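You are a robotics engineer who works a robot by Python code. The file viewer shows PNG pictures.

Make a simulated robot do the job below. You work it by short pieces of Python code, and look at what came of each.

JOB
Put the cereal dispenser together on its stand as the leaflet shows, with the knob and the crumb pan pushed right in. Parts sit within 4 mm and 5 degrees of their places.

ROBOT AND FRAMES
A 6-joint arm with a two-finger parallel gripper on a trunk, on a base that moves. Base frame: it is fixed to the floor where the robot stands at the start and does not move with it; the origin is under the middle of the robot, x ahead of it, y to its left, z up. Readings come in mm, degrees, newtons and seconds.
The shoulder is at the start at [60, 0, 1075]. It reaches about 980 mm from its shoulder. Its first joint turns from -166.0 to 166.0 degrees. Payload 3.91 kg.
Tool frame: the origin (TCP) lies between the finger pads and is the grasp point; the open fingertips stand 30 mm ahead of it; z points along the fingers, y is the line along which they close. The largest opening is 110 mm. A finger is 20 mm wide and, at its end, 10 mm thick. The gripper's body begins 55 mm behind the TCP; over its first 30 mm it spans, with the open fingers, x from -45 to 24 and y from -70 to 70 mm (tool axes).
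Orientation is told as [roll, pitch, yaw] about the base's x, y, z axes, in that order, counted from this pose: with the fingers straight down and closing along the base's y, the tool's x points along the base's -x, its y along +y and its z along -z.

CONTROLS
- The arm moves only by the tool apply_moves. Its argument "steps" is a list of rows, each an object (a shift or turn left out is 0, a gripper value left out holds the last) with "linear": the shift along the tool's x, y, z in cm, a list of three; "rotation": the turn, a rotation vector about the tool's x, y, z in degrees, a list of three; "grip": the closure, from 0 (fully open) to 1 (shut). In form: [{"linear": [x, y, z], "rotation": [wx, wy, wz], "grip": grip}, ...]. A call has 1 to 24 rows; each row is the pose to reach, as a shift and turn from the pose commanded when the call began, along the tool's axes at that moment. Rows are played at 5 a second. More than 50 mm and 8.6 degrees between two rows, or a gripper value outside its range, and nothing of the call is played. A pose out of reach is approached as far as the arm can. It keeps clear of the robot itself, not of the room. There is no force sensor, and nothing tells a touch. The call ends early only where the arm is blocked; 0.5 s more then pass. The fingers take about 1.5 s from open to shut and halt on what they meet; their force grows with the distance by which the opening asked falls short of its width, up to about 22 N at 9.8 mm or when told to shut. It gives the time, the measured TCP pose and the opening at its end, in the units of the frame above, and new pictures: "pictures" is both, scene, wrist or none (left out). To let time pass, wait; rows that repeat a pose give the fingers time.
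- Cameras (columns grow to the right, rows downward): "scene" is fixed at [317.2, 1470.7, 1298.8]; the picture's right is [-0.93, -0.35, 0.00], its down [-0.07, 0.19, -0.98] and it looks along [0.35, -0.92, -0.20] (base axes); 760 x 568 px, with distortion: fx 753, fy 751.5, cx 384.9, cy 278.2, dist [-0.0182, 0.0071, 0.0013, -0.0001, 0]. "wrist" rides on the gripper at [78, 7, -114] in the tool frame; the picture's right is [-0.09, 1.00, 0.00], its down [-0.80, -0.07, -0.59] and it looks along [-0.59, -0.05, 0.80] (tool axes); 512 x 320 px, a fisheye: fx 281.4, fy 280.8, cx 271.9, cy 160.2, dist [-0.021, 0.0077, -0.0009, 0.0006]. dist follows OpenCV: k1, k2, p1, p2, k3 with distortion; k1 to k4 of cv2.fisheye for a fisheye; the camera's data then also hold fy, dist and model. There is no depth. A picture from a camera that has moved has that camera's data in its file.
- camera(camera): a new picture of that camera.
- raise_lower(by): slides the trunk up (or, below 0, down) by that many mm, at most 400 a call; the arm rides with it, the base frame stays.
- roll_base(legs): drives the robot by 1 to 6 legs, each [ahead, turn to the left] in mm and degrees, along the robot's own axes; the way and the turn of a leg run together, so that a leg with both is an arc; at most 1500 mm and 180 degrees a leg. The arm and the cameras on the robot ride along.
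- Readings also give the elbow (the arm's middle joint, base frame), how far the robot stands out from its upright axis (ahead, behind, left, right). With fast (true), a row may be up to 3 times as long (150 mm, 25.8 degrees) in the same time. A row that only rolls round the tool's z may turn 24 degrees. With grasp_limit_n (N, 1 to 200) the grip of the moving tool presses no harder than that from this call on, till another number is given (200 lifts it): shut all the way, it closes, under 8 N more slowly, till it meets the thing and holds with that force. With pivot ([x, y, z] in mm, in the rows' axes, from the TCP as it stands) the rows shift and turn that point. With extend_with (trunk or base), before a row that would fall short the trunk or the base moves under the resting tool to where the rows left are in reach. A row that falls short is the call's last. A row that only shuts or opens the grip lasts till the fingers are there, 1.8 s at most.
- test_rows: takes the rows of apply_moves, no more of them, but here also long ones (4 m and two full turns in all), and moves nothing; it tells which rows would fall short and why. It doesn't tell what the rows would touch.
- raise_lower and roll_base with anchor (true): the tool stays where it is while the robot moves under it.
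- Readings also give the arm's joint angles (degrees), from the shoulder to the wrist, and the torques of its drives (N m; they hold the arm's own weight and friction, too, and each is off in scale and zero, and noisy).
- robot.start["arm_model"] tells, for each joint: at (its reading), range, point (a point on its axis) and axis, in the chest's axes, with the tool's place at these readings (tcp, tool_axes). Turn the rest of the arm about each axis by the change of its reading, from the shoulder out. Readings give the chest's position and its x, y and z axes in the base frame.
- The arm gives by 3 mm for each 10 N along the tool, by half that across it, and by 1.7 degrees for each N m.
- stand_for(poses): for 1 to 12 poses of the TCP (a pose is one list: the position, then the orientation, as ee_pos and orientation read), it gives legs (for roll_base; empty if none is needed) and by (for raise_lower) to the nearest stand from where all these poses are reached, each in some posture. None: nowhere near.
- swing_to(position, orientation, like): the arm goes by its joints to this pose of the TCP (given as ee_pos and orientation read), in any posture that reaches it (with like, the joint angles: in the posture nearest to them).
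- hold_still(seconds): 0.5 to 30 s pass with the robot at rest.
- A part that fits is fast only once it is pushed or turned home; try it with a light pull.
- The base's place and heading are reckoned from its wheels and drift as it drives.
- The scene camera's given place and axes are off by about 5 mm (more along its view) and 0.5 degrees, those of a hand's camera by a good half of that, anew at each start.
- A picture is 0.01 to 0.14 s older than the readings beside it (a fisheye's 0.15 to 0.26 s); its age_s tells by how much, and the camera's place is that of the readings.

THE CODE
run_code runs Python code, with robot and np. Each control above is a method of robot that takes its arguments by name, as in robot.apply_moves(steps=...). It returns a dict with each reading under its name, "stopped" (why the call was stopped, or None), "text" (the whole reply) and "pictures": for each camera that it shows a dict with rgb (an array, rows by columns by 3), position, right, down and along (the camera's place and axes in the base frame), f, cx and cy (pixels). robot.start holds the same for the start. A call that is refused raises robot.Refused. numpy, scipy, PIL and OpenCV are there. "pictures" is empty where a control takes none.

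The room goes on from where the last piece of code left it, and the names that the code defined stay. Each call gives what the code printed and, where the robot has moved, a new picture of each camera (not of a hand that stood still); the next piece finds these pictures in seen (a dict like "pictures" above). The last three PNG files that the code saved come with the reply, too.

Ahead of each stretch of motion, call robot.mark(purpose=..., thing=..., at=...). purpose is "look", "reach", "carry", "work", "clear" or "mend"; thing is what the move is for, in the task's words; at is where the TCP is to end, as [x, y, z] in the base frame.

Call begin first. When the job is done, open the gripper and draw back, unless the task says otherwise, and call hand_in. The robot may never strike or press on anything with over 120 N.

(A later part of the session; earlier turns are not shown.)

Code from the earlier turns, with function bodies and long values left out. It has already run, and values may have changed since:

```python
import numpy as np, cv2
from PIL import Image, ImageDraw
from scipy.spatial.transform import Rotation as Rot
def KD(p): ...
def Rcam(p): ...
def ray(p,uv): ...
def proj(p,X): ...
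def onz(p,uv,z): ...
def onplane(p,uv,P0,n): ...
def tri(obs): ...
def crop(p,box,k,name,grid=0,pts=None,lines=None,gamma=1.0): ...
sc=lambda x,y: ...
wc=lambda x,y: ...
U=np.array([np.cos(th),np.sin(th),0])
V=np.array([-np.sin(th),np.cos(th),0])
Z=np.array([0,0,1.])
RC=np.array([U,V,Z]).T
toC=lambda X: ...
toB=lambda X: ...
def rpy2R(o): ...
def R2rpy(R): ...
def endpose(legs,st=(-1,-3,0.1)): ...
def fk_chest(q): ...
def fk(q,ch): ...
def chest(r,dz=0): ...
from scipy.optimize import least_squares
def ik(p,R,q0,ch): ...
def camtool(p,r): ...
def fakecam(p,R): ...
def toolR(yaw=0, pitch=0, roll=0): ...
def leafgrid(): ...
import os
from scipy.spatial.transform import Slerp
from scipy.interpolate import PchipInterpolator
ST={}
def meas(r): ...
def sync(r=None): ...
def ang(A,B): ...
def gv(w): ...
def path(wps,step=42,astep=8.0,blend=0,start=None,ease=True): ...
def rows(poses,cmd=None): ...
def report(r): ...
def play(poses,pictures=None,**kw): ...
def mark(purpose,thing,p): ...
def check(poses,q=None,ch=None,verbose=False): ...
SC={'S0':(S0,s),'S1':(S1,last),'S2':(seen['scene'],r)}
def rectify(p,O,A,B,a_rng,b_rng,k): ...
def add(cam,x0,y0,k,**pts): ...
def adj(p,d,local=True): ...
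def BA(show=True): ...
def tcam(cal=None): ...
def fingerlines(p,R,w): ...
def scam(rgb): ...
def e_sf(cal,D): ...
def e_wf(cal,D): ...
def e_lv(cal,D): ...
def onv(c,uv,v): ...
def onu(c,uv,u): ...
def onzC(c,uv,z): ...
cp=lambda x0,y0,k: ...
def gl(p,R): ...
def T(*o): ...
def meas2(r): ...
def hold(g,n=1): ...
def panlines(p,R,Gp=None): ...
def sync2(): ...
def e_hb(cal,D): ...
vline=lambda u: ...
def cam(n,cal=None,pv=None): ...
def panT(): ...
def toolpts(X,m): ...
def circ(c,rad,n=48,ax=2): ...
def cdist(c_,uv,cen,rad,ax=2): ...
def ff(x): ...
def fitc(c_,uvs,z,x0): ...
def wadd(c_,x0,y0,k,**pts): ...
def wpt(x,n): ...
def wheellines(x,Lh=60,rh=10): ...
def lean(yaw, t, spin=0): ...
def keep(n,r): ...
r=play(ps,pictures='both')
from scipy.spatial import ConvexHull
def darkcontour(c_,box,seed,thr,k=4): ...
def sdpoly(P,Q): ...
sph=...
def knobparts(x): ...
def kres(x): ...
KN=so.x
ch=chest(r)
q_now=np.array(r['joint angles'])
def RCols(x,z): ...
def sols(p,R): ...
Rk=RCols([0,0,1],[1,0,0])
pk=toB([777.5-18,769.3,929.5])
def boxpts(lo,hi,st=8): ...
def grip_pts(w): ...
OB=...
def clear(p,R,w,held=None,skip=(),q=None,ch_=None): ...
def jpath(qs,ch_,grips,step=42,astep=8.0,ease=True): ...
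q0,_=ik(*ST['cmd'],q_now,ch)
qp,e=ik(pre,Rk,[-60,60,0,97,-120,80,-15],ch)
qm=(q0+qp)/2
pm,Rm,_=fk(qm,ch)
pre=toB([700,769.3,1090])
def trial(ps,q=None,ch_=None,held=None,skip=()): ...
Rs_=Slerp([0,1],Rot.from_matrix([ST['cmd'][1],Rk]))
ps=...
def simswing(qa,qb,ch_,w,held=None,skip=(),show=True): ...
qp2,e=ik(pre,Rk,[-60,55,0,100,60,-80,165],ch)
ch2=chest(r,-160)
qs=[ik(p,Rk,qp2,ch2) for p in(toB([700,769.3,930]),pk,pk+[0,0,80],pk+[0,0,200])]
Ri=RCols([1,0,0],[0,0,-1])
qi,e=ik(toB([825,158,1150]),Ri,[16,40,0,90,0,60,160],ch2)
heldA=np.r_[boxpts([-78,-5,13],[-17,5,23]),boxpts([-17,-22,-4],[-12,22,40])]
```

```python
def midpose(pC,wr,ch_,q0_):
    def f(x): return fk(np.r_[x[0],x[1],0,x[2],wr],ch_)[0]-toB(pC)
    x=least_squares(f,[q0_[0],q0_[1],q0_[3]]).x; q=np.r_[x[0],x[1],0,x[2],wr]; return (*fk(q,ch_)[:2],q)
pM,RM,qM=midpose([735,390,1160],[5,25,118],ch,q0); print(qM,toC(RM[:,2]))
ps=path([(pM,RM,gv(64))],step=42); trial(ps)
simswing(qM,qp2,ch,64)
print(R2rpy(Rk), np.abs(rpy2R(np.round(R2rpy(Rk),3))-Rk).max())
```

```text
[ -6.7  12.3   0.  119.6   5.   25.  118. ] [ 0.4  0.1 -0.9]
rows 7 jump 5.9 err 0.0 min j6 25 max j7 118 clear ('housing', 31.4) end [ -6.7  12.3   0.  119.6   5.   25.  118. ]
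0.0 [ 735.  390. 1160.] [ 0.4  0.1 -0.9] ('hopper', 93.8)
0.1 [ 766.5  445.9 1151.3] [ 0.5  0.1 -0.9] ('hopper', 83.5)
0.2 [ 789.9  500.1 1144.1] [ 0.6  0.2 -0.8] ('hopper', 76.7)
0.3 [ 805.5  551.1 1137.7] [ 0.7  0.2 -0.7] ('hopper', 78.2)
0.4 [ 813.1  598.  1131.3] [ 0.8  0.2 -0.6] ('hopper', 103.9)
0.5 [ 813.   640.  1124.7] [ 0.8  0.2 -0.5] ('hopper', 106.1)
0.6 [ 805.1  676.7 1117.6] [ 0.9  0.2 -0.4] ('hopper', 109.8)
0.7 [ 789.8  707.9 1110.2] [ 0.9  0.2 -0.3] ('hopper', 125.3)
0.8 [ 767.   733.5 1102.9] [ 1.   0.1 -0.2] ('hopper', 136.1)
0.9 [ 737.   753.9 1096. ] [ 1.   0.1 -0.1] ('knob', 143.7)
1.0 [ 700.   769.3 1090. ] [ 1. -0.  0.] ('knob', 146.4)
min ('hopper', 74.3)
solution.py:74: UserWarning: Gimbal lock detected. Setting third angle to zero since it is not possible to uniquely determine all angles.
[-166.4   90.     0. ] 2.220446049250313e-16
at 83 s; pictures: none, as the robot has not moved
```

```python
import warnings; warnings.filterwarnings('ignore')
mark('reach','knob',pk)
r=play(ps)
def swing(p,R,like):
    r=robot.swing_to(position=[float(x) for x in p],orientation=[float(x) for x in R2rpy(R)],like=[float(x) for x in like])
    ST['cmd']=(np.array(p),R); ST['last']=r; report(r); return r
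def trunk(by):
    r=robot.raise_lower(by=by); ST['cmd']=(ST['cmd'][0]+[0,0,by],ST['cmd'][1]); ST['last']=r; report(r); print(r['chest position'],r['trunk travel left (down, up)']); return r
r=swing(pre,Rk,qp2)
if not r['stopped'] and np.linalg.norm(np.array(r['ee_pos'])-pre)<6:
    r=trunk(-160)
r['pictures']['scene']=robot.camera(camera='scene')['pictures']['scene']
W29=keep('29',r); print(toC(meas2(r)[0]))
def knoblines(c_,T):
    L=[]
    for part in knobparts(KN[6:]):
        X=T(part); P=proj(c_,X); h=list(ConvexHull(P).vertices); L.append(X[h+h[:1]])
    return L
Tk=lambda P:toB(P+KN[:3])
c29=cam('W29'); crop(c29,(170,20,370,200),6,'a.png',grid=10,gamma=0.6,lines=knoblines(c29,Tk))
```

```text
t 84.5 stopped None tcpC [ 735.5  391.4 1158.8] err [ 0.5  1.4 -1.2] rerr [-0.11, -0.03, 0.1] w 64.5 q [-6.9, 12.4, 0.0, 119.7, 4.7, 24.9, 118.3] tq [0.56, -13.5, -0.14, -7.09, 0.18, -0.37, -0.16]
t 87.4 stopped None tcpC [ 700.   770.5 1089.5] err [ 0.   1.2 -0.5] rerr [-0.12, 0.16, -0.1] w 64.5 q [-60.4, 49.3, 0.0, 108.0, 61.0, -78.4, 160.1] tq [-0.04, -21.09, -0.11, -4.42, -0.44, -1.04, -0.14]
t 90.0 stopped None tcpC [700.5 769.1 930.9] err [ 0.5 -0.2  0.9] rerr [-0.07, 0.07, -0.2] w 64.5 q [-60.4, 49.3, 0.0, 107.9, 61.2, -78.5, 160.0] tq [0.61, -21.11, -0.63, -5.25, -0.35, -1.11, -0.07]
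[248.9, 287.6, 1025.5] [-450.0, 160.0]
[700.6 769.6 930.9]
at 90 s; pictures: scene, wrist, a.png
```

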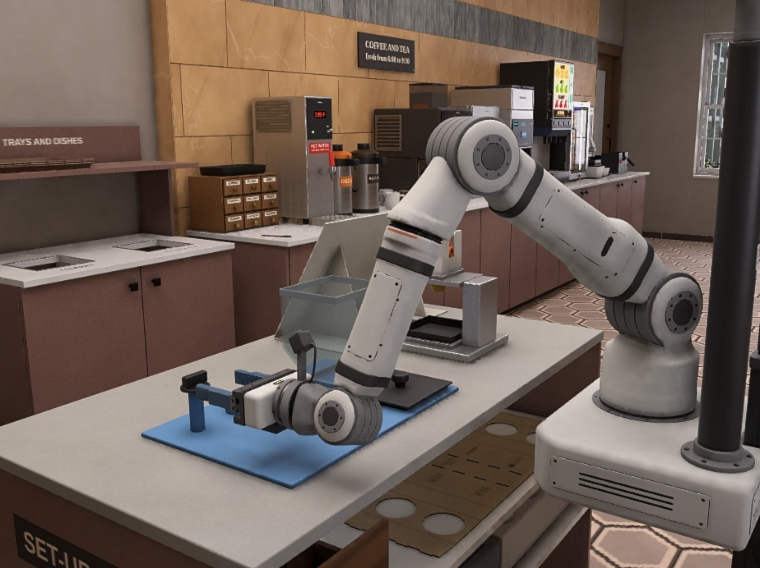

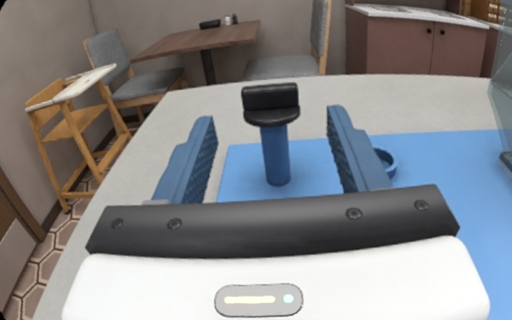

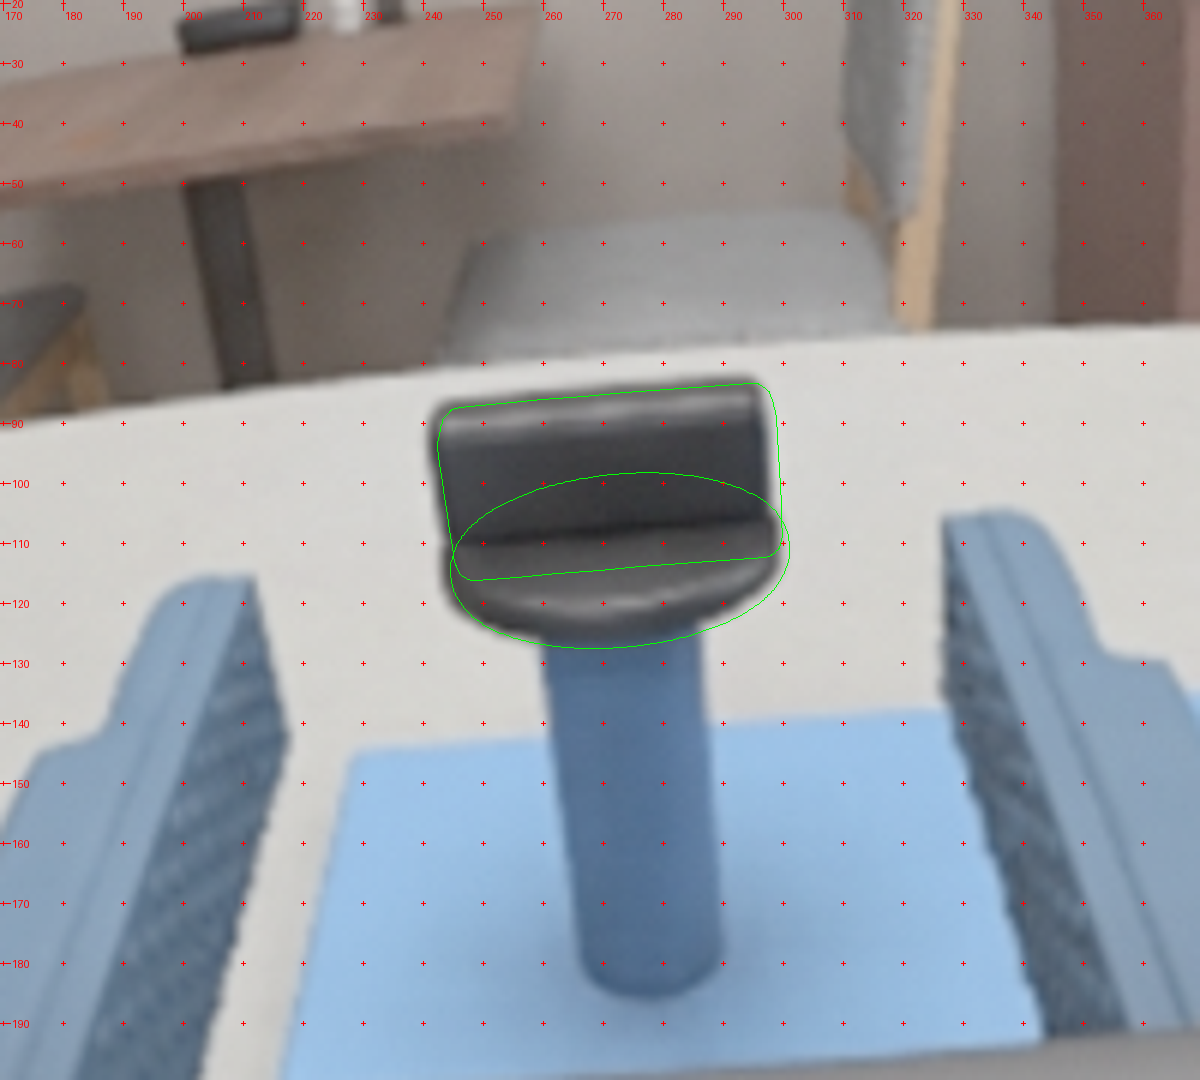

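```python
sync2()
pk=toB([759.5,770.3,930.3])
ps=path([(pk,Rk,gv(58))],step=22); ps+=[(pk,Rk,1.0)]
r=play(ps,pictures='both'); W30=keep('30',r); G_k=meas2(r); print(toC(G_k[0]))
c30=cam('W30'); i1=crop(c30,(200,70,340,205),6,'a.png',grid=10,gamma=0.6,lines=knoblines(c30,Tk))
i2=crop(scam(r['pictures']['scene']['rgb']),(165,350,245,420),11,'b.png',gamma=0.6)
im=Image.new('RGB',(1720,810)); im.paste(i1,(0,0)); im.paste(i2,(840,0)); im.save('a.png'); os.remove('b.png')
```

```text
sync [700.6 769.6 930.9] d [0.6 0.3 0.9] rerr [-0.09, 0.02, -0.2]
t 92.3 stopped None tcpC [758.8 772.1 929.5] err [-0.7  1.8 -0.8] rerr [-0.09, 0.05, 0.1] w 40.6 q [-55.2, 51.9, 0.0, 101.2, 56.8, -74.4, 157.6] tq [0.54, -21.99, -0.24, -5.22, -0.28, -0.92, -0.1]
[758.6 772.  929.4]
at 92 s; pictures: scene, wrist, a.png
```

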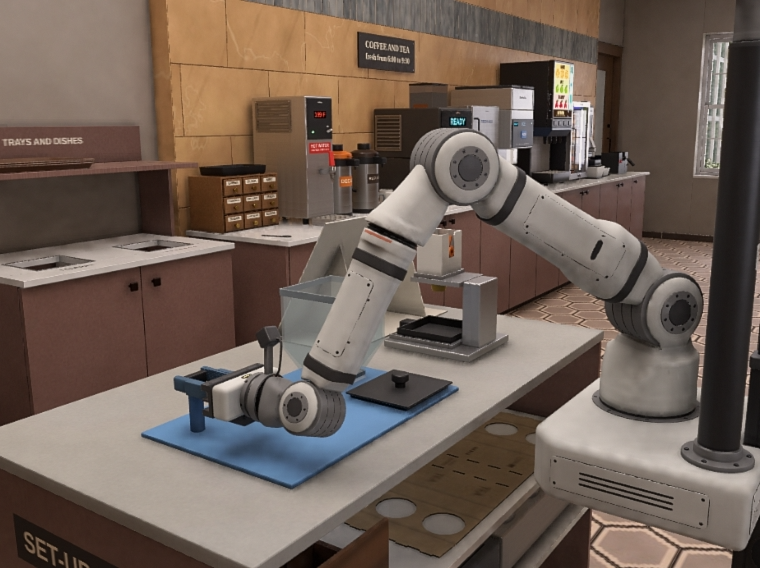

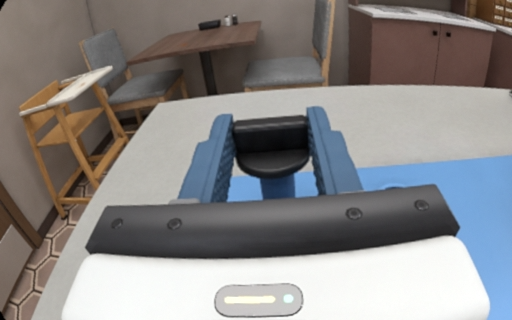

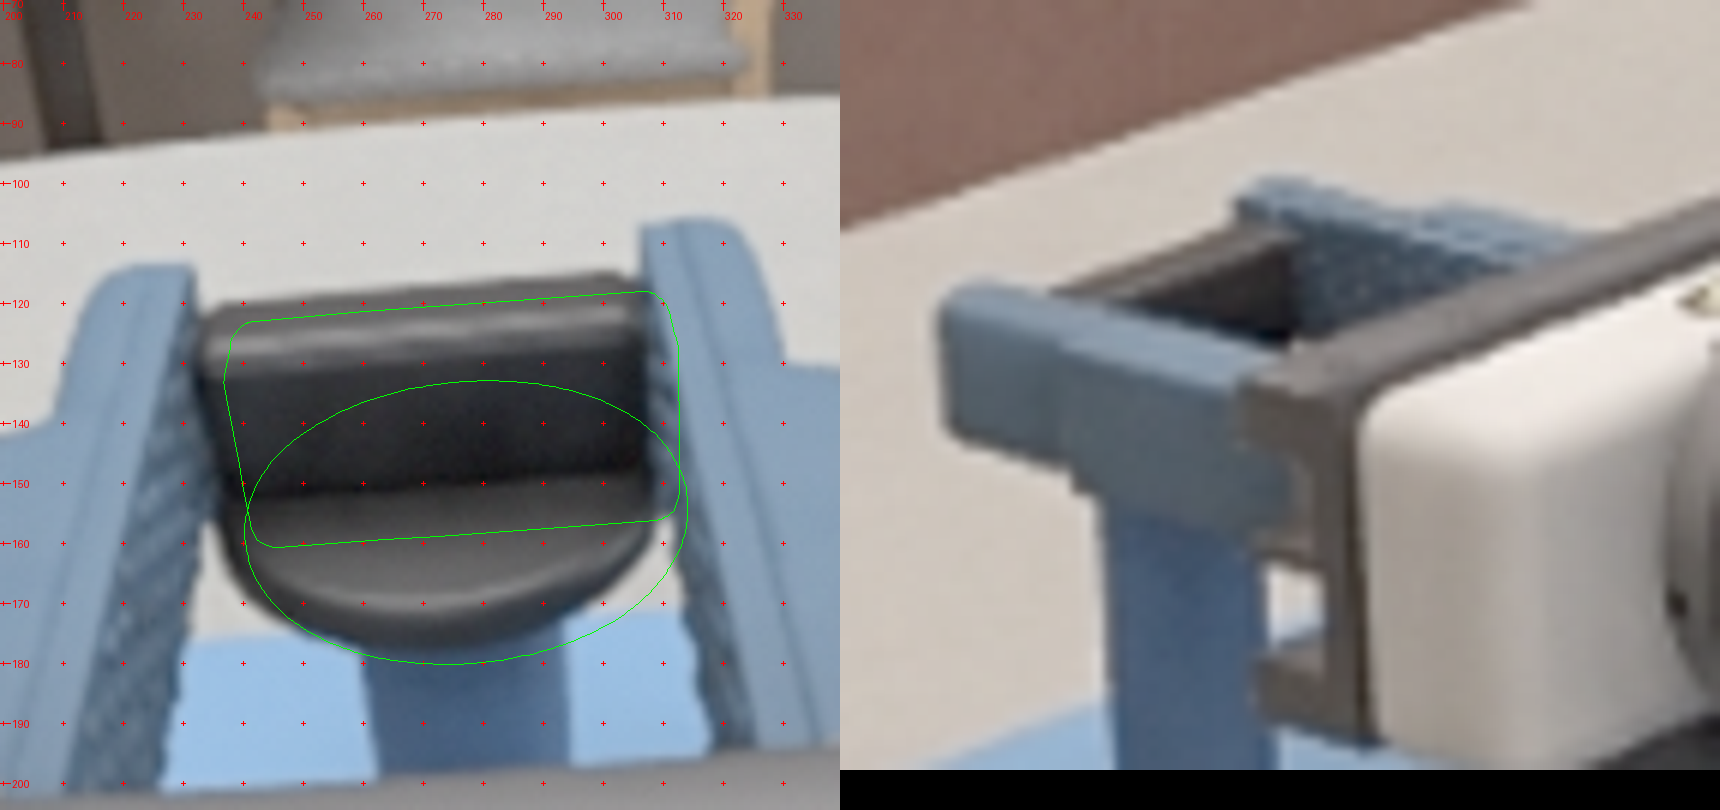

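```python
mark('carry','knob',toB([762,157,1057]))
ps=path([(toB([759.5,769.3,1005]),Rk,1.0,16),(toB([757,766,1065]),Rk,1.0,30)])
r=play(ps,pictures='both'); W31=keep('31',r); print(toC(meas2(r)[0]))
S31=robot.camera(camera='scene')['pictures']['scene']; SC['S31']=(S31,r)
c31=cam('W31'); i1=crop(c31,(200,70,340,205),6,'a.png',grid=10,gamma=0.6)
i2=crop(scam(S31['rgb']),(160,270,235,350),11,'a.png',gamma=0.6,grid=10)
im=Image.new('RGB',(1670,880)); im.paste(i1,(0,0)); im.paste(i2,(840,0)); im.save('a.png')
```

```text
t 94.4 stopped None tcpC [ 757.   766.2 1062.6] err [-0.   0.2 -2.4] rerr [0.05, -0.09, 0.2] w 40.6 q [-55.1, 36.7, 0.0, 103.8, 60.3, -67.9, 146.5] tq [1.05, -20.25, -0.37, -6.67, -0.6, -0.96, -0.1]
[ 757.   766.2 1061.9]
at 94 s; pictures: scene, wrist, a.png
```

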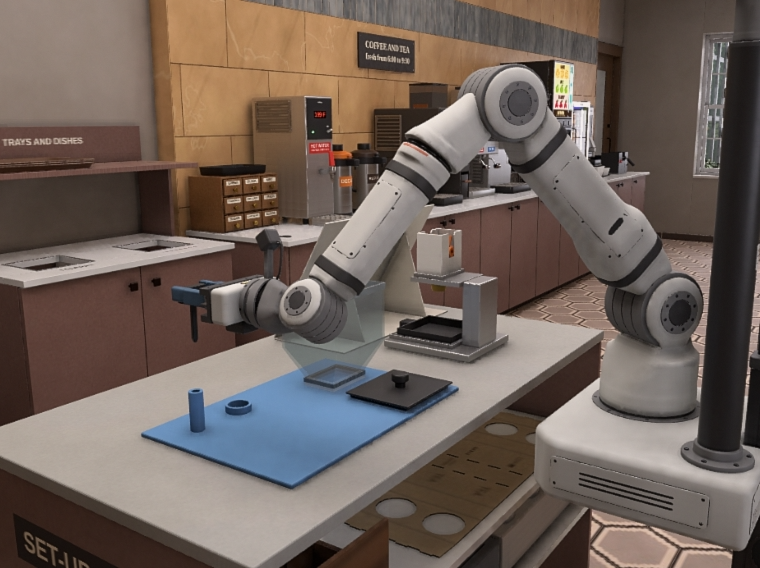

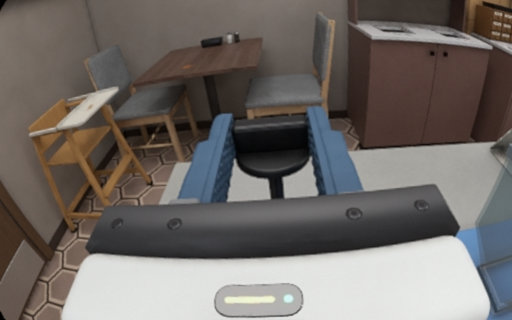

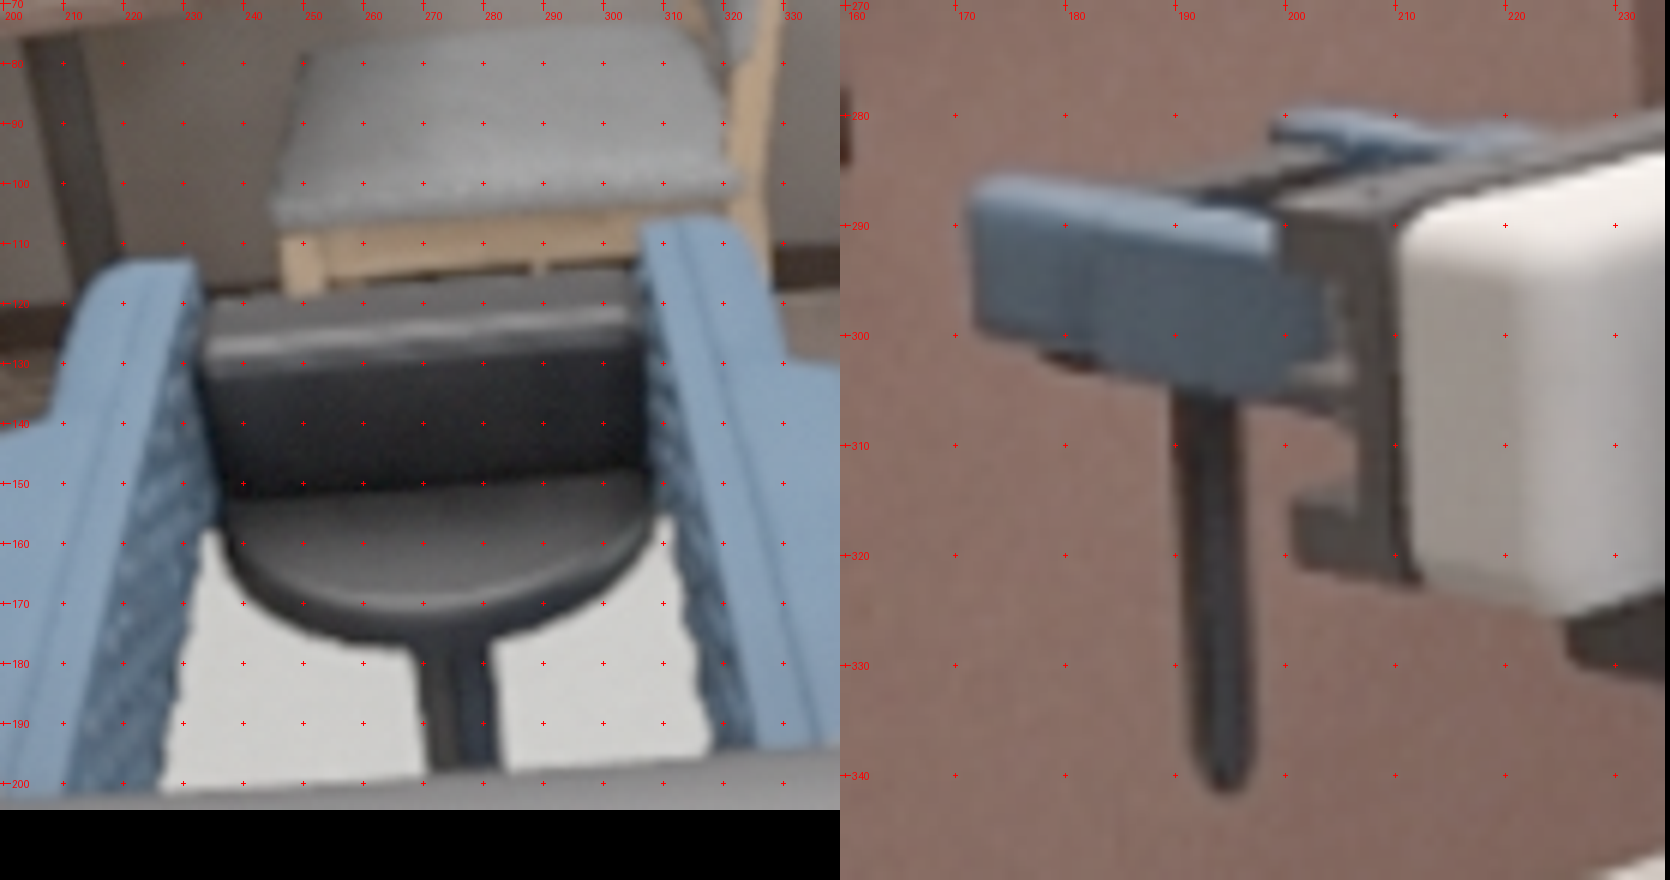

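```python
m31=meas2(r); cs=scam(S31['rgb']); tc=tcam(); tc['rgb']=np.mean([robot.camera(camera='wrist')['pictures']['wrist']['rgb'].astype(float) for i in range(3)],0)
def edges_row(img,y,x0,x1):
    g=img[y,x0:x1].astype(float).mean(1); lo=g.min(); k=np.argmin(g)
    def cross(rng,bg):
        th=(bg+lo)/2
        for a,b in zip(rng[:-1],rng[1:]):
            if g[a]>=th>g[b]: return a+(b-a)*(g[a]-th)/(g[a]-g[b])
    return x0+cross(list(range(len(g))),g[:2].mean()),x0+cross(list(range(len(g)))[::-1],g[-2:].mean())
zk=19.0
for y in(180,184,188,192,195):
    a_,b_=edges_row(tc['rgb'],y,262,291); P=[onplane(tc,(x,y),[0,0,zk],[0,0,1]) for x in(a_,b_)]; print(y,np.round((P[0]+P[1])/2,2).tolist(),round(np.linalg.norm(P[0]-P[1]),2))
sav=np.mean([robot.camera(camera='scene')['pictures']['scene']['rgb'].astype(float) for i in range(3)],0)
toT=lambda X,m:(np.array(X)-m[0])@m[1]
for y in(308,314,320,326,332,336,338,339,340,341):
    a_,b_=edges_row(sav,y,186,200); P=toT(onplane(cs,((a_+b_)/2,y),m31[0],m31[1][:,1]),m31); print(y,P,round(b_-a_,2))
print('tip',toT(onplane(cs,(194.5,341.9),m31[0],m31[1][:,1]),m31))
tc['rgb']=tc['rgb'].astype(np.uint8); f=cp(200,70,6)
KQ=[f(*u) for u in[(222,535),(235,575),(270,612),(330,638),(395,649),(510,638),(570,614),(625,575),(652,532),(260,298),(400,287),(580,274)]]
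Rkt=np.array([[0,0,1],[0,-1,0],[1,0,0.]]).T  # knob local -> tool
def kT(x,P): return Rot.from_euler('y',x[3],degrees=True).apply(P@Rkt.T)+x[:3]
def fr(x):
    d,b=knobparts([21.2,4.3,41,10.7,22.6]); Q=np.array(KQ)
    return np.r_[np.minimum(sdpoly(proj(tc,kT(x,d)),Q),sdpoly(proj(tc,kT(x,b)),Q)),x[3]/1,(x[2]-19)/1.5]
so=least_squares(fr,[-16,0,19,0]); print(so.x,so.fun)
crop(cs,(160,270,235,350),11,'a.png',gamma=0.6,lines=fingerlines(*m31,40.6)+[toolpts([[-16,0,19],[-76,0,19]],m31)])
```

```text
180 [-33.67, -0.2, 19.0] 8.64
184 [-37.04, -0.04, 19.0] 8.71
188 [-40.46, -0.18, 19.0] 8.71
192 [-43.98, -0.17, 19.0] 8.55
195 [-46.69, -0.16, 19.0] 8.57
308 [-27.   0.  19.] 6.57
314 [-36.    0.   19.2] 6.43
320 [-45.1   0.   19.2] 6.09
326 [-54.2   0.   19.2] 6.38
332 [-63.3   0.   19.1] 6.11
336 [-69.4   0.   19.3] 6.04
338 [-72.4   0.   19.3] 5.89
339 [-73.9   0.   19.2] 5.22
340 [-75.4  -0.   19.1] 4.03
341 [-77.    0.   19.1] 3.41
tip [-78.4   0.   19.5]
[-13.5   0.3  18.    0.3] [-0.4  0.1  0.4  0.2  0.2  0.3  0.2  0.1 -0.2  0.5  0.4  0.2  0.3 -0.7]
at 94 s; pictures: a.png
```

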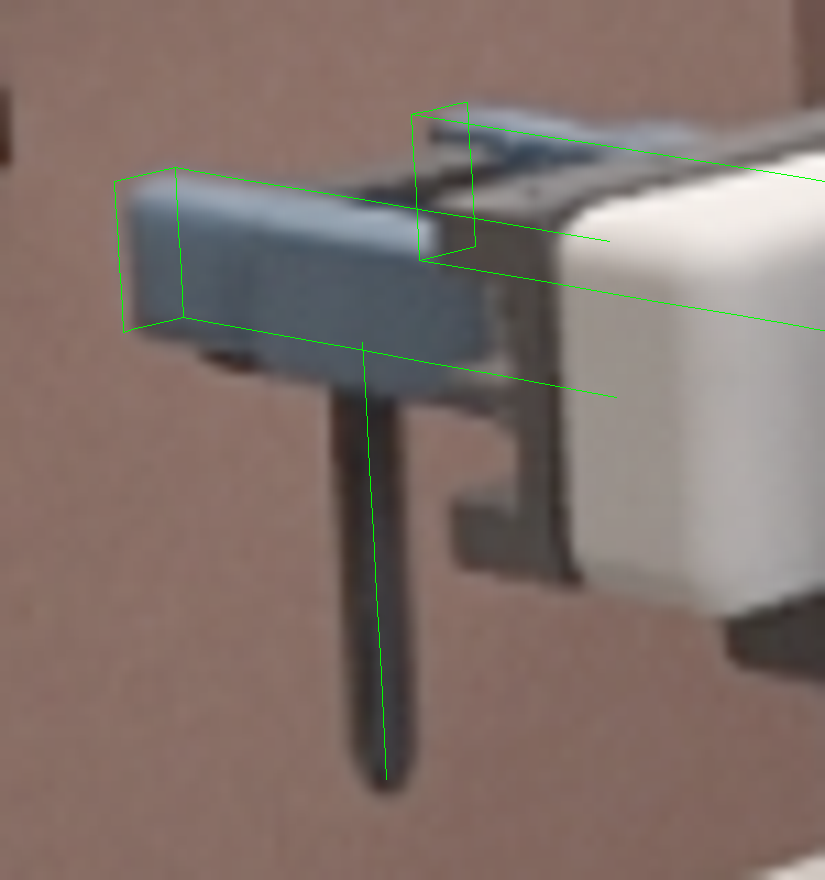

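```python
ch=chest(r); q_now=np.array(r['joint angles']); q0,_=ik(*ST['cmd'],q_now,ch)
heldA=np.r_[boxpts([-79,-5,14],[-14,5,24]),boxpts([-15,-22,-3],[-10,22,41])]
pM,RM,qM=midpose([775,430,1160],[8,40,160],ch,np.array([0,20,0,100.])); print(qM,toC(RM[:,2]),toC(RM[:,0]))
simswing(q0,qM,ch,41,heldA,('knob',))
Ri=Rot.from_euler('z',-0.2,degrees=True).as_matrix()@RCols([1,0,0],[0,0,-1])
def rolled(a,R=None): return Rot.from_rotvec(np.radians(a)*U).as_matrix()@(Ri if R is None else R)
ps=path([(toB([824,255,1140]),Ri,1.0)],start=(pM,RM)); qe=trial(ps,qM,ch,heldA,('knob',))
for u in(829,757):
    for a in(0,-10,-14):
        p=toB([u,156.7,1039.2])-19*rolled(a)[:,2]; print(u,a,ik(p,rolled(a),qe,ch),clear(p,rolled(a),41,None,('knob',)))
```

```text
[ -9.4   6.1   0.  102.9   8.   40.  160. ] [ 0.5  0.2 -0.9] [0.8 0.3 0.5]
0.0 [ 757.  766. 1065.] [1. 0. 0.] ('counter', 139.0)
0.1 [ 787.1  756.7 1078.4] [ 1.   0.1 -0.1] ('hopper', 141.2)
0.2 [ 810.8  742.7 1091.9] [ 1.   0.2 -0.1] ('hopper', 127.8)
0.3 [ 828.3  723.3 1104.8] [ 0.9  0.3 -0.2] ('hopper', 117.4)
0.4 [ 839.5  698.1 1116.3] [ 0.9  0.3 -0.3] ('hopper', 110.5)
0.5 [ 844.6  666.9 1126. ] [ 0.9  0.4 -0.4] ('hopper', 102.8)
0.6 [ 843.6  629.7 1134. ] [ 0.8  0.4 -0.5] ('hopper', 76.8)
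0.7 [ 836.5  586.6 1140.6] [ 0.7  0.3 -0.6] ('hopper', 47.5)
0.8 [ 822.9  538.2 1146.4] [ 0.7  0.3 -0.7] ('hopper', 50.0)
0.9 [ 802.6  485.5 1152.5] [ 0.6  0.2 -0.8] ('hopper', 61.5)
1.0 [ 775.  430. 1160.] [ 0.5  0.2 -0.9] ('hopper', 76.1)
min ('hopper', 45.1)
rows 6 jump 8.7 err 1.0 min j6 44 max j7 172 clear ('leaflet', 44.0) end [  6.5  28.4   0.   69.6   0.1  81.9 172. ]
829 0 (array([ 15.4,  34.2,   0. ,  72.7,   0. ,  73. , 163.4]), np.float64(2.3693928344392628e-12)) ('leaflet', 26.4)
829 -10 (array([ 11.9,  32.8,   0. ,  75.7, -10.4,  69.5, 170.3]), np.float64(1.4474890316907305e-13)) ('leaflet', 24.3)
829 -14 (array([ 10.8,  32.4,   0. ,  76.7, -14. ,  68.6, 172. ]), np.float64(3.8701230738712105)) ('leaflet', 24.4)
757 0 (array([ 17.5,  24.1,   0. ,  89.2,   0. ,  66.6, 161.2]), np.float64(2.6076740252230595e-13)) ('housing', 2.9)
757 -10 (array([ 13.6,  22.7,   0. ,  92. , -10.8,  63.1, 169.8]), np.float64(1.6813576942351345e-13)) ('housing', 2.9)
757 -14 (array([ 12.4,  22.4,   0. ,  92.8, -14.5,  62.2, 172. ]), np.float64(3.9989437993545924)) ('housing', 2.9)
at 94 s; pictures: none, as the robot has not moved
```

```python
def houslines(c=(713.9,156.3),zt=1078.5,yaw=-0.1):
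    T=lambda P:toB(Rot.from_euler('z',yaw,degrees=True).apply(np.array(P,float))+[c[0],c[1],zt])
    a,b=28.8,41.8
    return [T([(a,-b,0),(-a,-b,0),(-a,b,0),(a,b,0)]),T([(a,b,0),(a,15.5,0),(a,10.9,-5),(a,10.9,-49.3),(a,-10.9,-49.3),(a,-10.9,-5),(a,-15.5,0),(a,-b,0),(a,-b,-83),(a,b,-83),(a,b,0)])]
ims=[]
for pc,yw in (([824,250,1140],3),([815,275,1150],6),([810,265,1180],5),([830,235,1120],1.5)):
    R=Rot.from_euler('z',yw,degrees=True).as_matrix()@Ri; c_=fakecam(toB(pc),R); c_['rgb']=W31['rgb']
    print(ik(toB(pc),R,qe,ch),clear(toB(pc),R,41,heldA,('knob',)))
    ims.append(np.array(crop(c_,(0,0,512,320),1,'a.png',lines=houslines()+[circ([745.7,156.7,1039.2],10,24,0)])))
Image.fromarray(np.vstack([np.hstack(ims[:2]),np.hstack(ims[2:])])).save('a.png')
```

```text
(array([  6.9,  28.5,   0. ,  69.4,   0. ,  82. , 168.9]), np.float64(1.3377469103790843e-13)) ('leaflet', 42.4)
(array([  4.6,  26.5,   0. ,  71.2,   0. ,  82.4, 168.2]), np.float64(2.7744773453263183e-13)) ('leaflet', 51.9)
(array([  5.6,  25.9,   0. ,  67.5,   0. ,  86.6, 168.1]), np.float64(3.8352628673473137e-13)) ('leaflet', 72.1)
(array([  8.2,  30.1,   0. ,  70. ,   0. ,  79.9, 169. ]), np.float64(1.210581015831178e-13)) ('housing', 34.5)
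at 94 s; pictures: a.png
```

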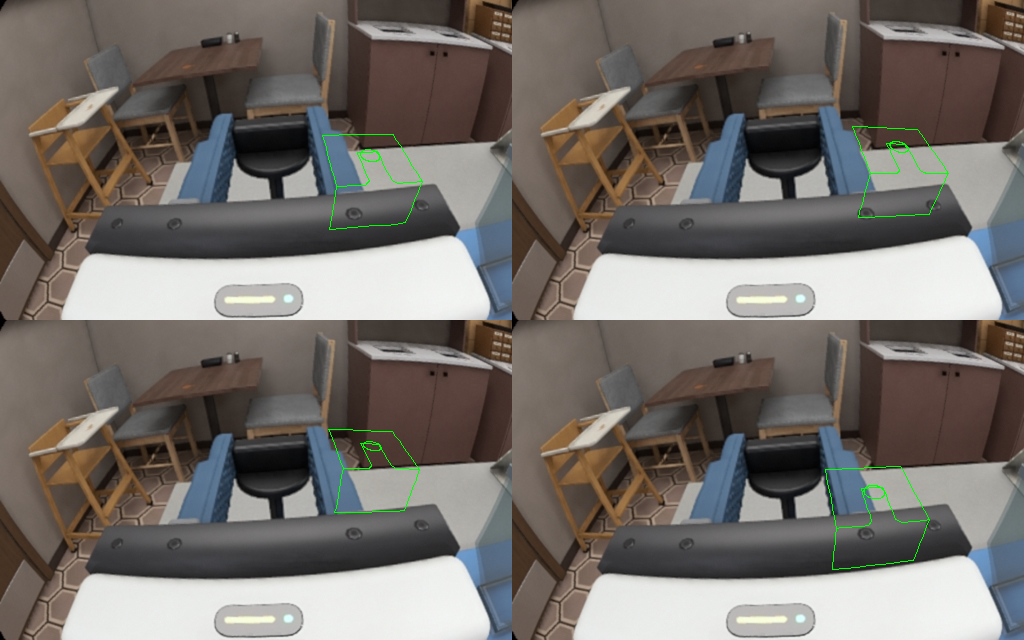

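```python
r=swing(pM,RM,qM)
if not r['stopped'] and np.linalg.norm(np.array(r['ee_pos'])-pM)<6:
    R=Rot.from_euler('z',3,degrees=True).as_matrix()@Ri
    ps=path([(toB([823,252,1138]),R,1.0)],step=36)
    r=play(ps,pictures='both'); W32=keep('32',r); print(toC(meas2(r)[0]))
    c32=cam('W32'); i1=crop(c32,(320,115,440,205),7,'a.png',grid=10,gamma=0.8)
    i2=crop(c32,(320,115,440,205),7,'a.png',gamma=0.8,lines=houslines()+[circ([745.7,156.7,1039.2],10,24,0)])
    Image.fromarray(np.hstack([np.array(i1),np.array(i2)])).save('a.png')
```

```text
Traceback (most recent call last):
  File "code66", line 2, in <module>
    r=swing(pM,RM,qM)
  File "code60", line 6, in swing
    r=robot.swing_to(position=[float(x) for x in p],orientation=[float(x) for x in R2rpy(R)],like=[float(x) for x in like])
Refused: it found no way there; nothing moved
at 94 s; pictures: scene, wrist
```

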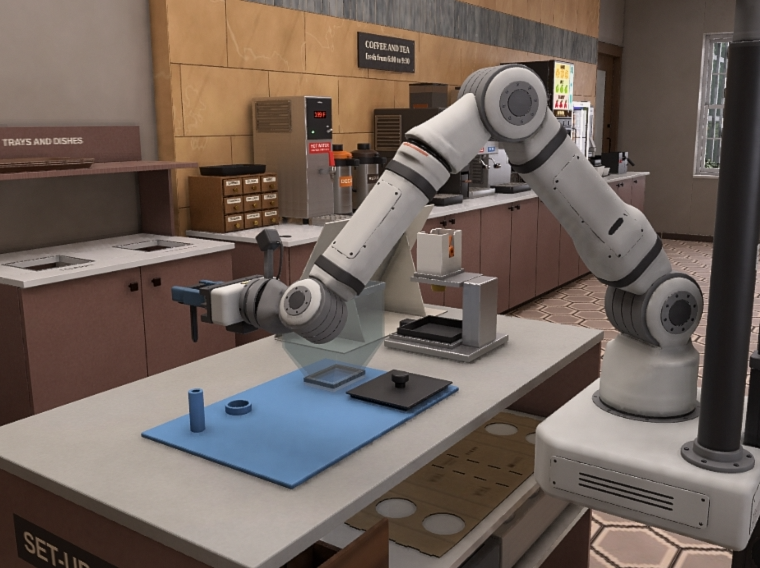

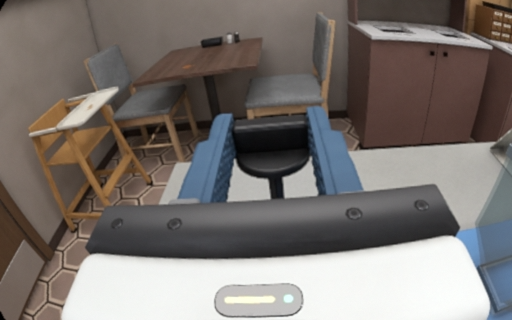

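```python
ps=jpath([q0,qM],ch,[1,1]); print(len(ps))
print(robot.test_rows(steps=rows(ps))['text'])
print(robot.test_rows(steps=rows([(pM,RM,1.0)]))['text'])
print(R2rpy(RM),pM,np.abs(rpy2R(R2rpy(RM))-RM).max(),q0,qM)
```

```text
12
every row is in reach
would fall short: row 1 (row 1: joint 4 at its end (1 is at the shoulder); short by 79.0 mm and 14.0 degrees; another posture of the arm reaches the last pose; with extend_with the robot looks for a place from which the rows are in reach)
[   3.4   31.5 -169.5] [ 854.4  235.7 1160. ] 5.064968709633799e-05 [-55.   36.5   0.  103.7  60.4 -67.6 146.1] [ -9.4   6.1   0.  102.9   8.   40.  160. ]
at 94 s; pictures: scene, wrist
```

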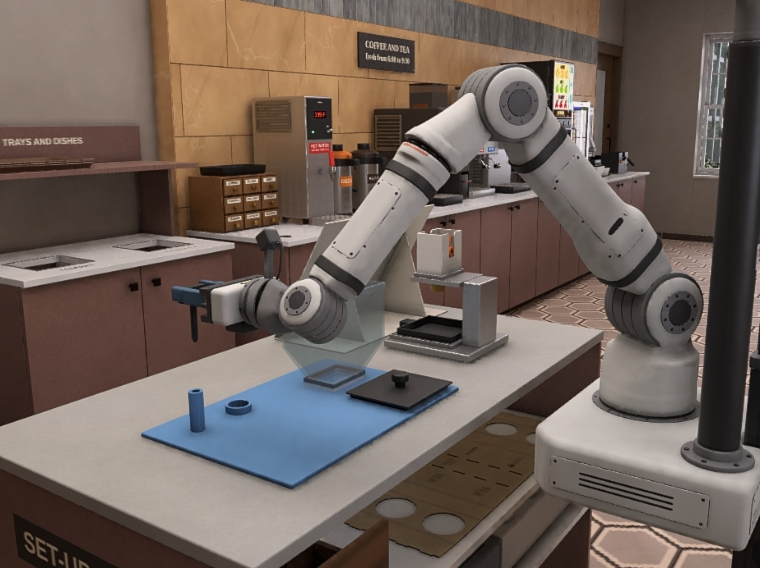

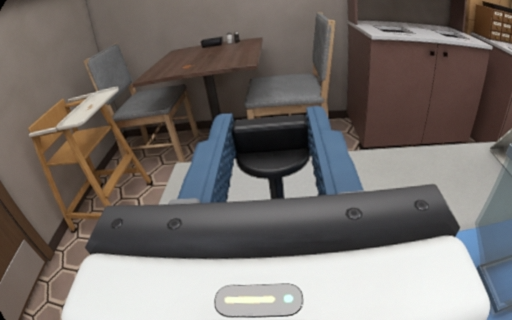

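```python
RL=Rot.from_euler('z',3,degrees=True).as_matrix()@Ri; pL=toB([823,252,1138]); qL,e=ik(pL,RL,[7,28,0,70,0,82,168],ch)
_,_,qa=midpose([790,650,1160],[38,-22,150],ch,q0); _,_,qb=midpose([780,440,1180],[12,38,160],ch,qM)
ps=jpath([q0,qa,qb,qL],ch,[1,1,1,1],step=40,astep=7.6); ps[-1]=(pL,RL,1.0)
qe=trial(ps,q0,ch,heldA,('knob',)); check(ps,q0,ch,verbose=True)
print(robot.test_rows(steps=rows(ps))['text'])
```

```text
rows 17 jump 12.1 err 0.0 min j6 2 max j7 169 clear ('leaflet', 44.1) end [  6.7  28.3   0.   70.1   0.   81.6 169. ]
[ 763.   755.6 1079.5] [-53.3  33.5   0.  105.4  58.4 -63.8 146.3] 0.0
[ 773.1  733.3 1108. ] [-49.6  27.6   0.  108.4  54.1 -55.4 146.8] 0.0
[ 780.6  707.9 1134.6] [-45.3  21.6   0.  110.9  49.2 -45.5 147.6] 0.0
[ 786.1  677.8 1154.9] [-40.   16.    0.  112.6  43.3 -33.3 148.8] 0.0
[ 790.2  648.5 1159.9] [-34.9  12.5   0.  113.1  37.7 -21.4 150.1] 0.0
[ 794.   616.8 1160.3] [-29.7  10.2   0.  112.4  32.2  -9.5 151.6] 0.0
[ 795.8  579.9 1163.2] [-24.5   8.2   0.  110.8  26.7   2.3 153.5] 0.0
[ 794.8  542.5 1167. ] [-20.    6.8   0.  108.9  22.   12.8 155.3] 0.0
[ 791.3  505.3 1171.2] [-16.    5.9   0.  106.7  17.9  22.2 157. ] 0.0
[ 785.6  468.4 1176. ] [-12.2   5.3   0.  104.4  14.4  31.2 158.7] 0.0
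[ 778.4  431.8 1181.1] [ -8.7   5.1   0.  101.6  11.4  40.  160.4] 0.0
[ 775.5  395.3 1183.1] [ -5.3   6.5   0.   97.8   8.5  48.8 162.1] 0.0
[ 778.8  360.8 1181. ] [ -2.1   9.4   0.   93.    6.   56.9 163.7] 0.0
[ 787.   327.7 1175. ] [  0.7  13.5   0.   87.3   3.8  64.5 165.2] 0.0
[ 799.3  295.6 1164.3] [  3.3  18.8   0.   80.9   1.9  71.7 166.8] 0.0
[ 814.7  265.5 1148.1] [  5.7  25.    0.   73.8   0.5  78.5 168.3] 0.0
[ 823.  252. 1138.] [  6.7  28.3   0.   70.1   0.   81.6 169. ] 0.0
rows 17 worst ik 0.0 max jump 12.1 q end [  6.7  28.3   0.   70.1   0.   81.6 169. ]
every row is in reach
at 94 s; pictures: scene, wrist
```

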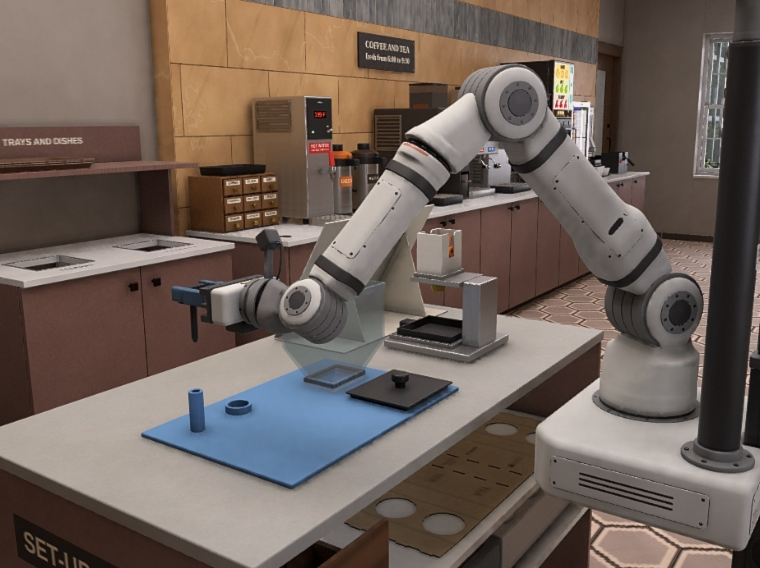

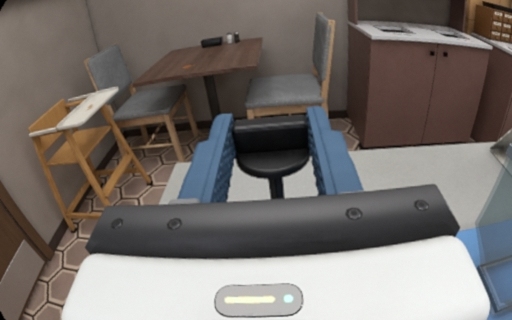

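```python
r=play(ps,pictures='both'); W32=keep('32',r); print(toC(meas2(r)[0]))
c32=cam('W32'); i1=crop(c32,(320,115,440,205),7,'a.png',grid=10,gamma=0.8)
i2=crop(c32,(320,115,440,205),7,'a.png',gamma=0.8,lines=houslines()+[circ([745.7,156.7,1039.2],10,24,0)])
Image.fromarray(np.hstack([np.array(i1),np.array(i2)])).save('a.png')
```

```text
t 98.2 stopped None tcpC [ 820.5  250.  1135.3] err [-2.5 -2.  -2.7] rerr [0.2, 0.01, 0.2] w 40.6 q [6.9, 28.1, 0.0, 70.8, 0.1, 81.1, 168.6] tq [0.27, -20.11, -0.07, -7.92, 0.01, -0.1, -0.09]
[ 821.1  250.  1135. ]
at 98 s; pictures: scene, wrist, a.png
```

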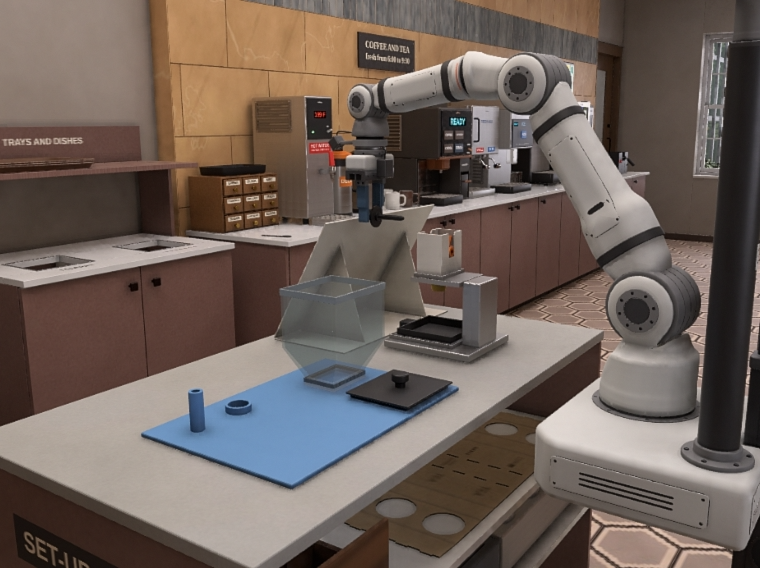

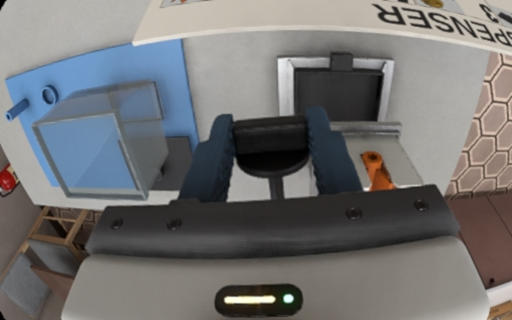

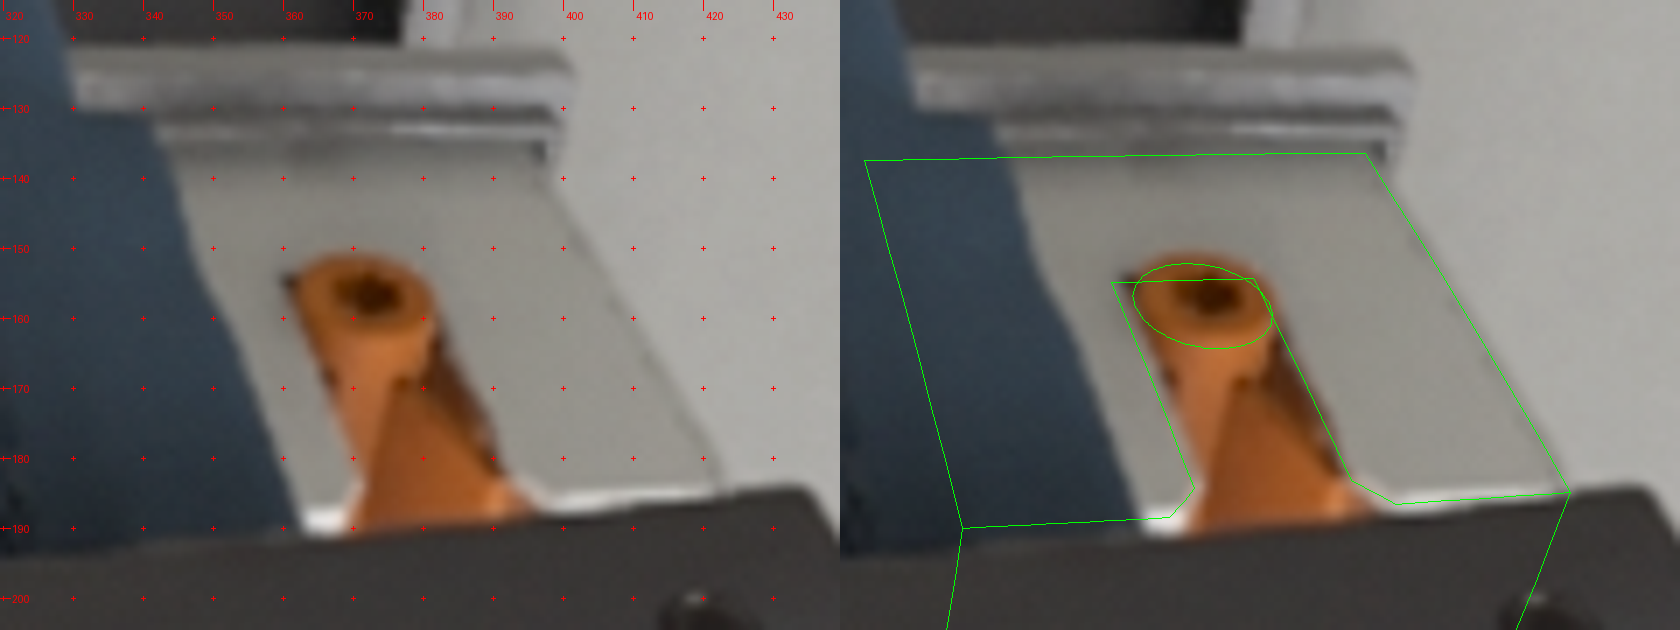

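```python
m=meas2(r); c32['rgb']=np.mean([robot.camera(camera='wrist')['pictures']['wrist']['rgb'].astype(float) for i in range(4)],0).astype(np.uint8)
f=cp(320,115,7)
print('hub on u',onu(c32,f(365,296),745.7),'on z',onzC(c32,f(365,296),1039.2),'tip ur',onu(c32,f(502,492),738.9))
print('housing',onzC(c32,f(728,487),1078.5),onzC(c32,f(548,503),1078.5),onzC(c32,f(335,514),1078.5),'slot corner',onu(c32,f(281,277),742.7))
R1=rectify(c32,toB([745.7,156.7,1039.2]),V,-Z,(-20,20),(-20,20),20)
sav=scam(np.mean([robot.camera(camera='scene')['pictures']['scene']['rgb'].astype(float) for i in range(4)],0).astype(np.uint8))
i2=crop(sav,(350,180,470,280),8,'a.png',gamma=0.7,lines=fingerlines(*m,40.6)+[toolpts([[-16,0,19],[-78,0,19]],m),circ([684.05,156.7,1039.2],10,24,0)]+houslines()[:1])
Image.fromarray(np.hstack([(255*(R1/255.)**.7).astype(np.uint8),np.array(i2)])).save('a.png')
def edges_col(img,x,y0,y1): return edges_row(np.transpose(img,(1,0,2)),x,y0,y1)
for x in(386,390,394,397,399,401):
    a_,b_=edges_col(sav['rgb'],x,212,224); print(x,toT(onplane(sav,(x,(a_+b_)/2),m[0],m[1][:,1]),m),round(b_-a_,2))
```

```text
hub on u [ 745.7  155.8 1037.1] on z [ 747.2  156.7 1039.2] tip ur [ 738.9  145.1 1071.5]
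housing [ 743.6  115.1 1078.5] [ 743.   142.  1078.5] [ 743.3  171.2 1078.5] slot corner [ 742.7  165.4 1027.9]
386 [-36.4  -0.   20.4] 5.01
390 [-45.7   0.   20.3] 4.89
394 [-54.9   0.   20.6] 4.7
397 [-61.8  -0.   21.3] 4.33
399 [-66.4   0.   21.3] 4.36
401 [-70.9  -0.   21.1] 4.03
at 98 s; pictures: a.png
```

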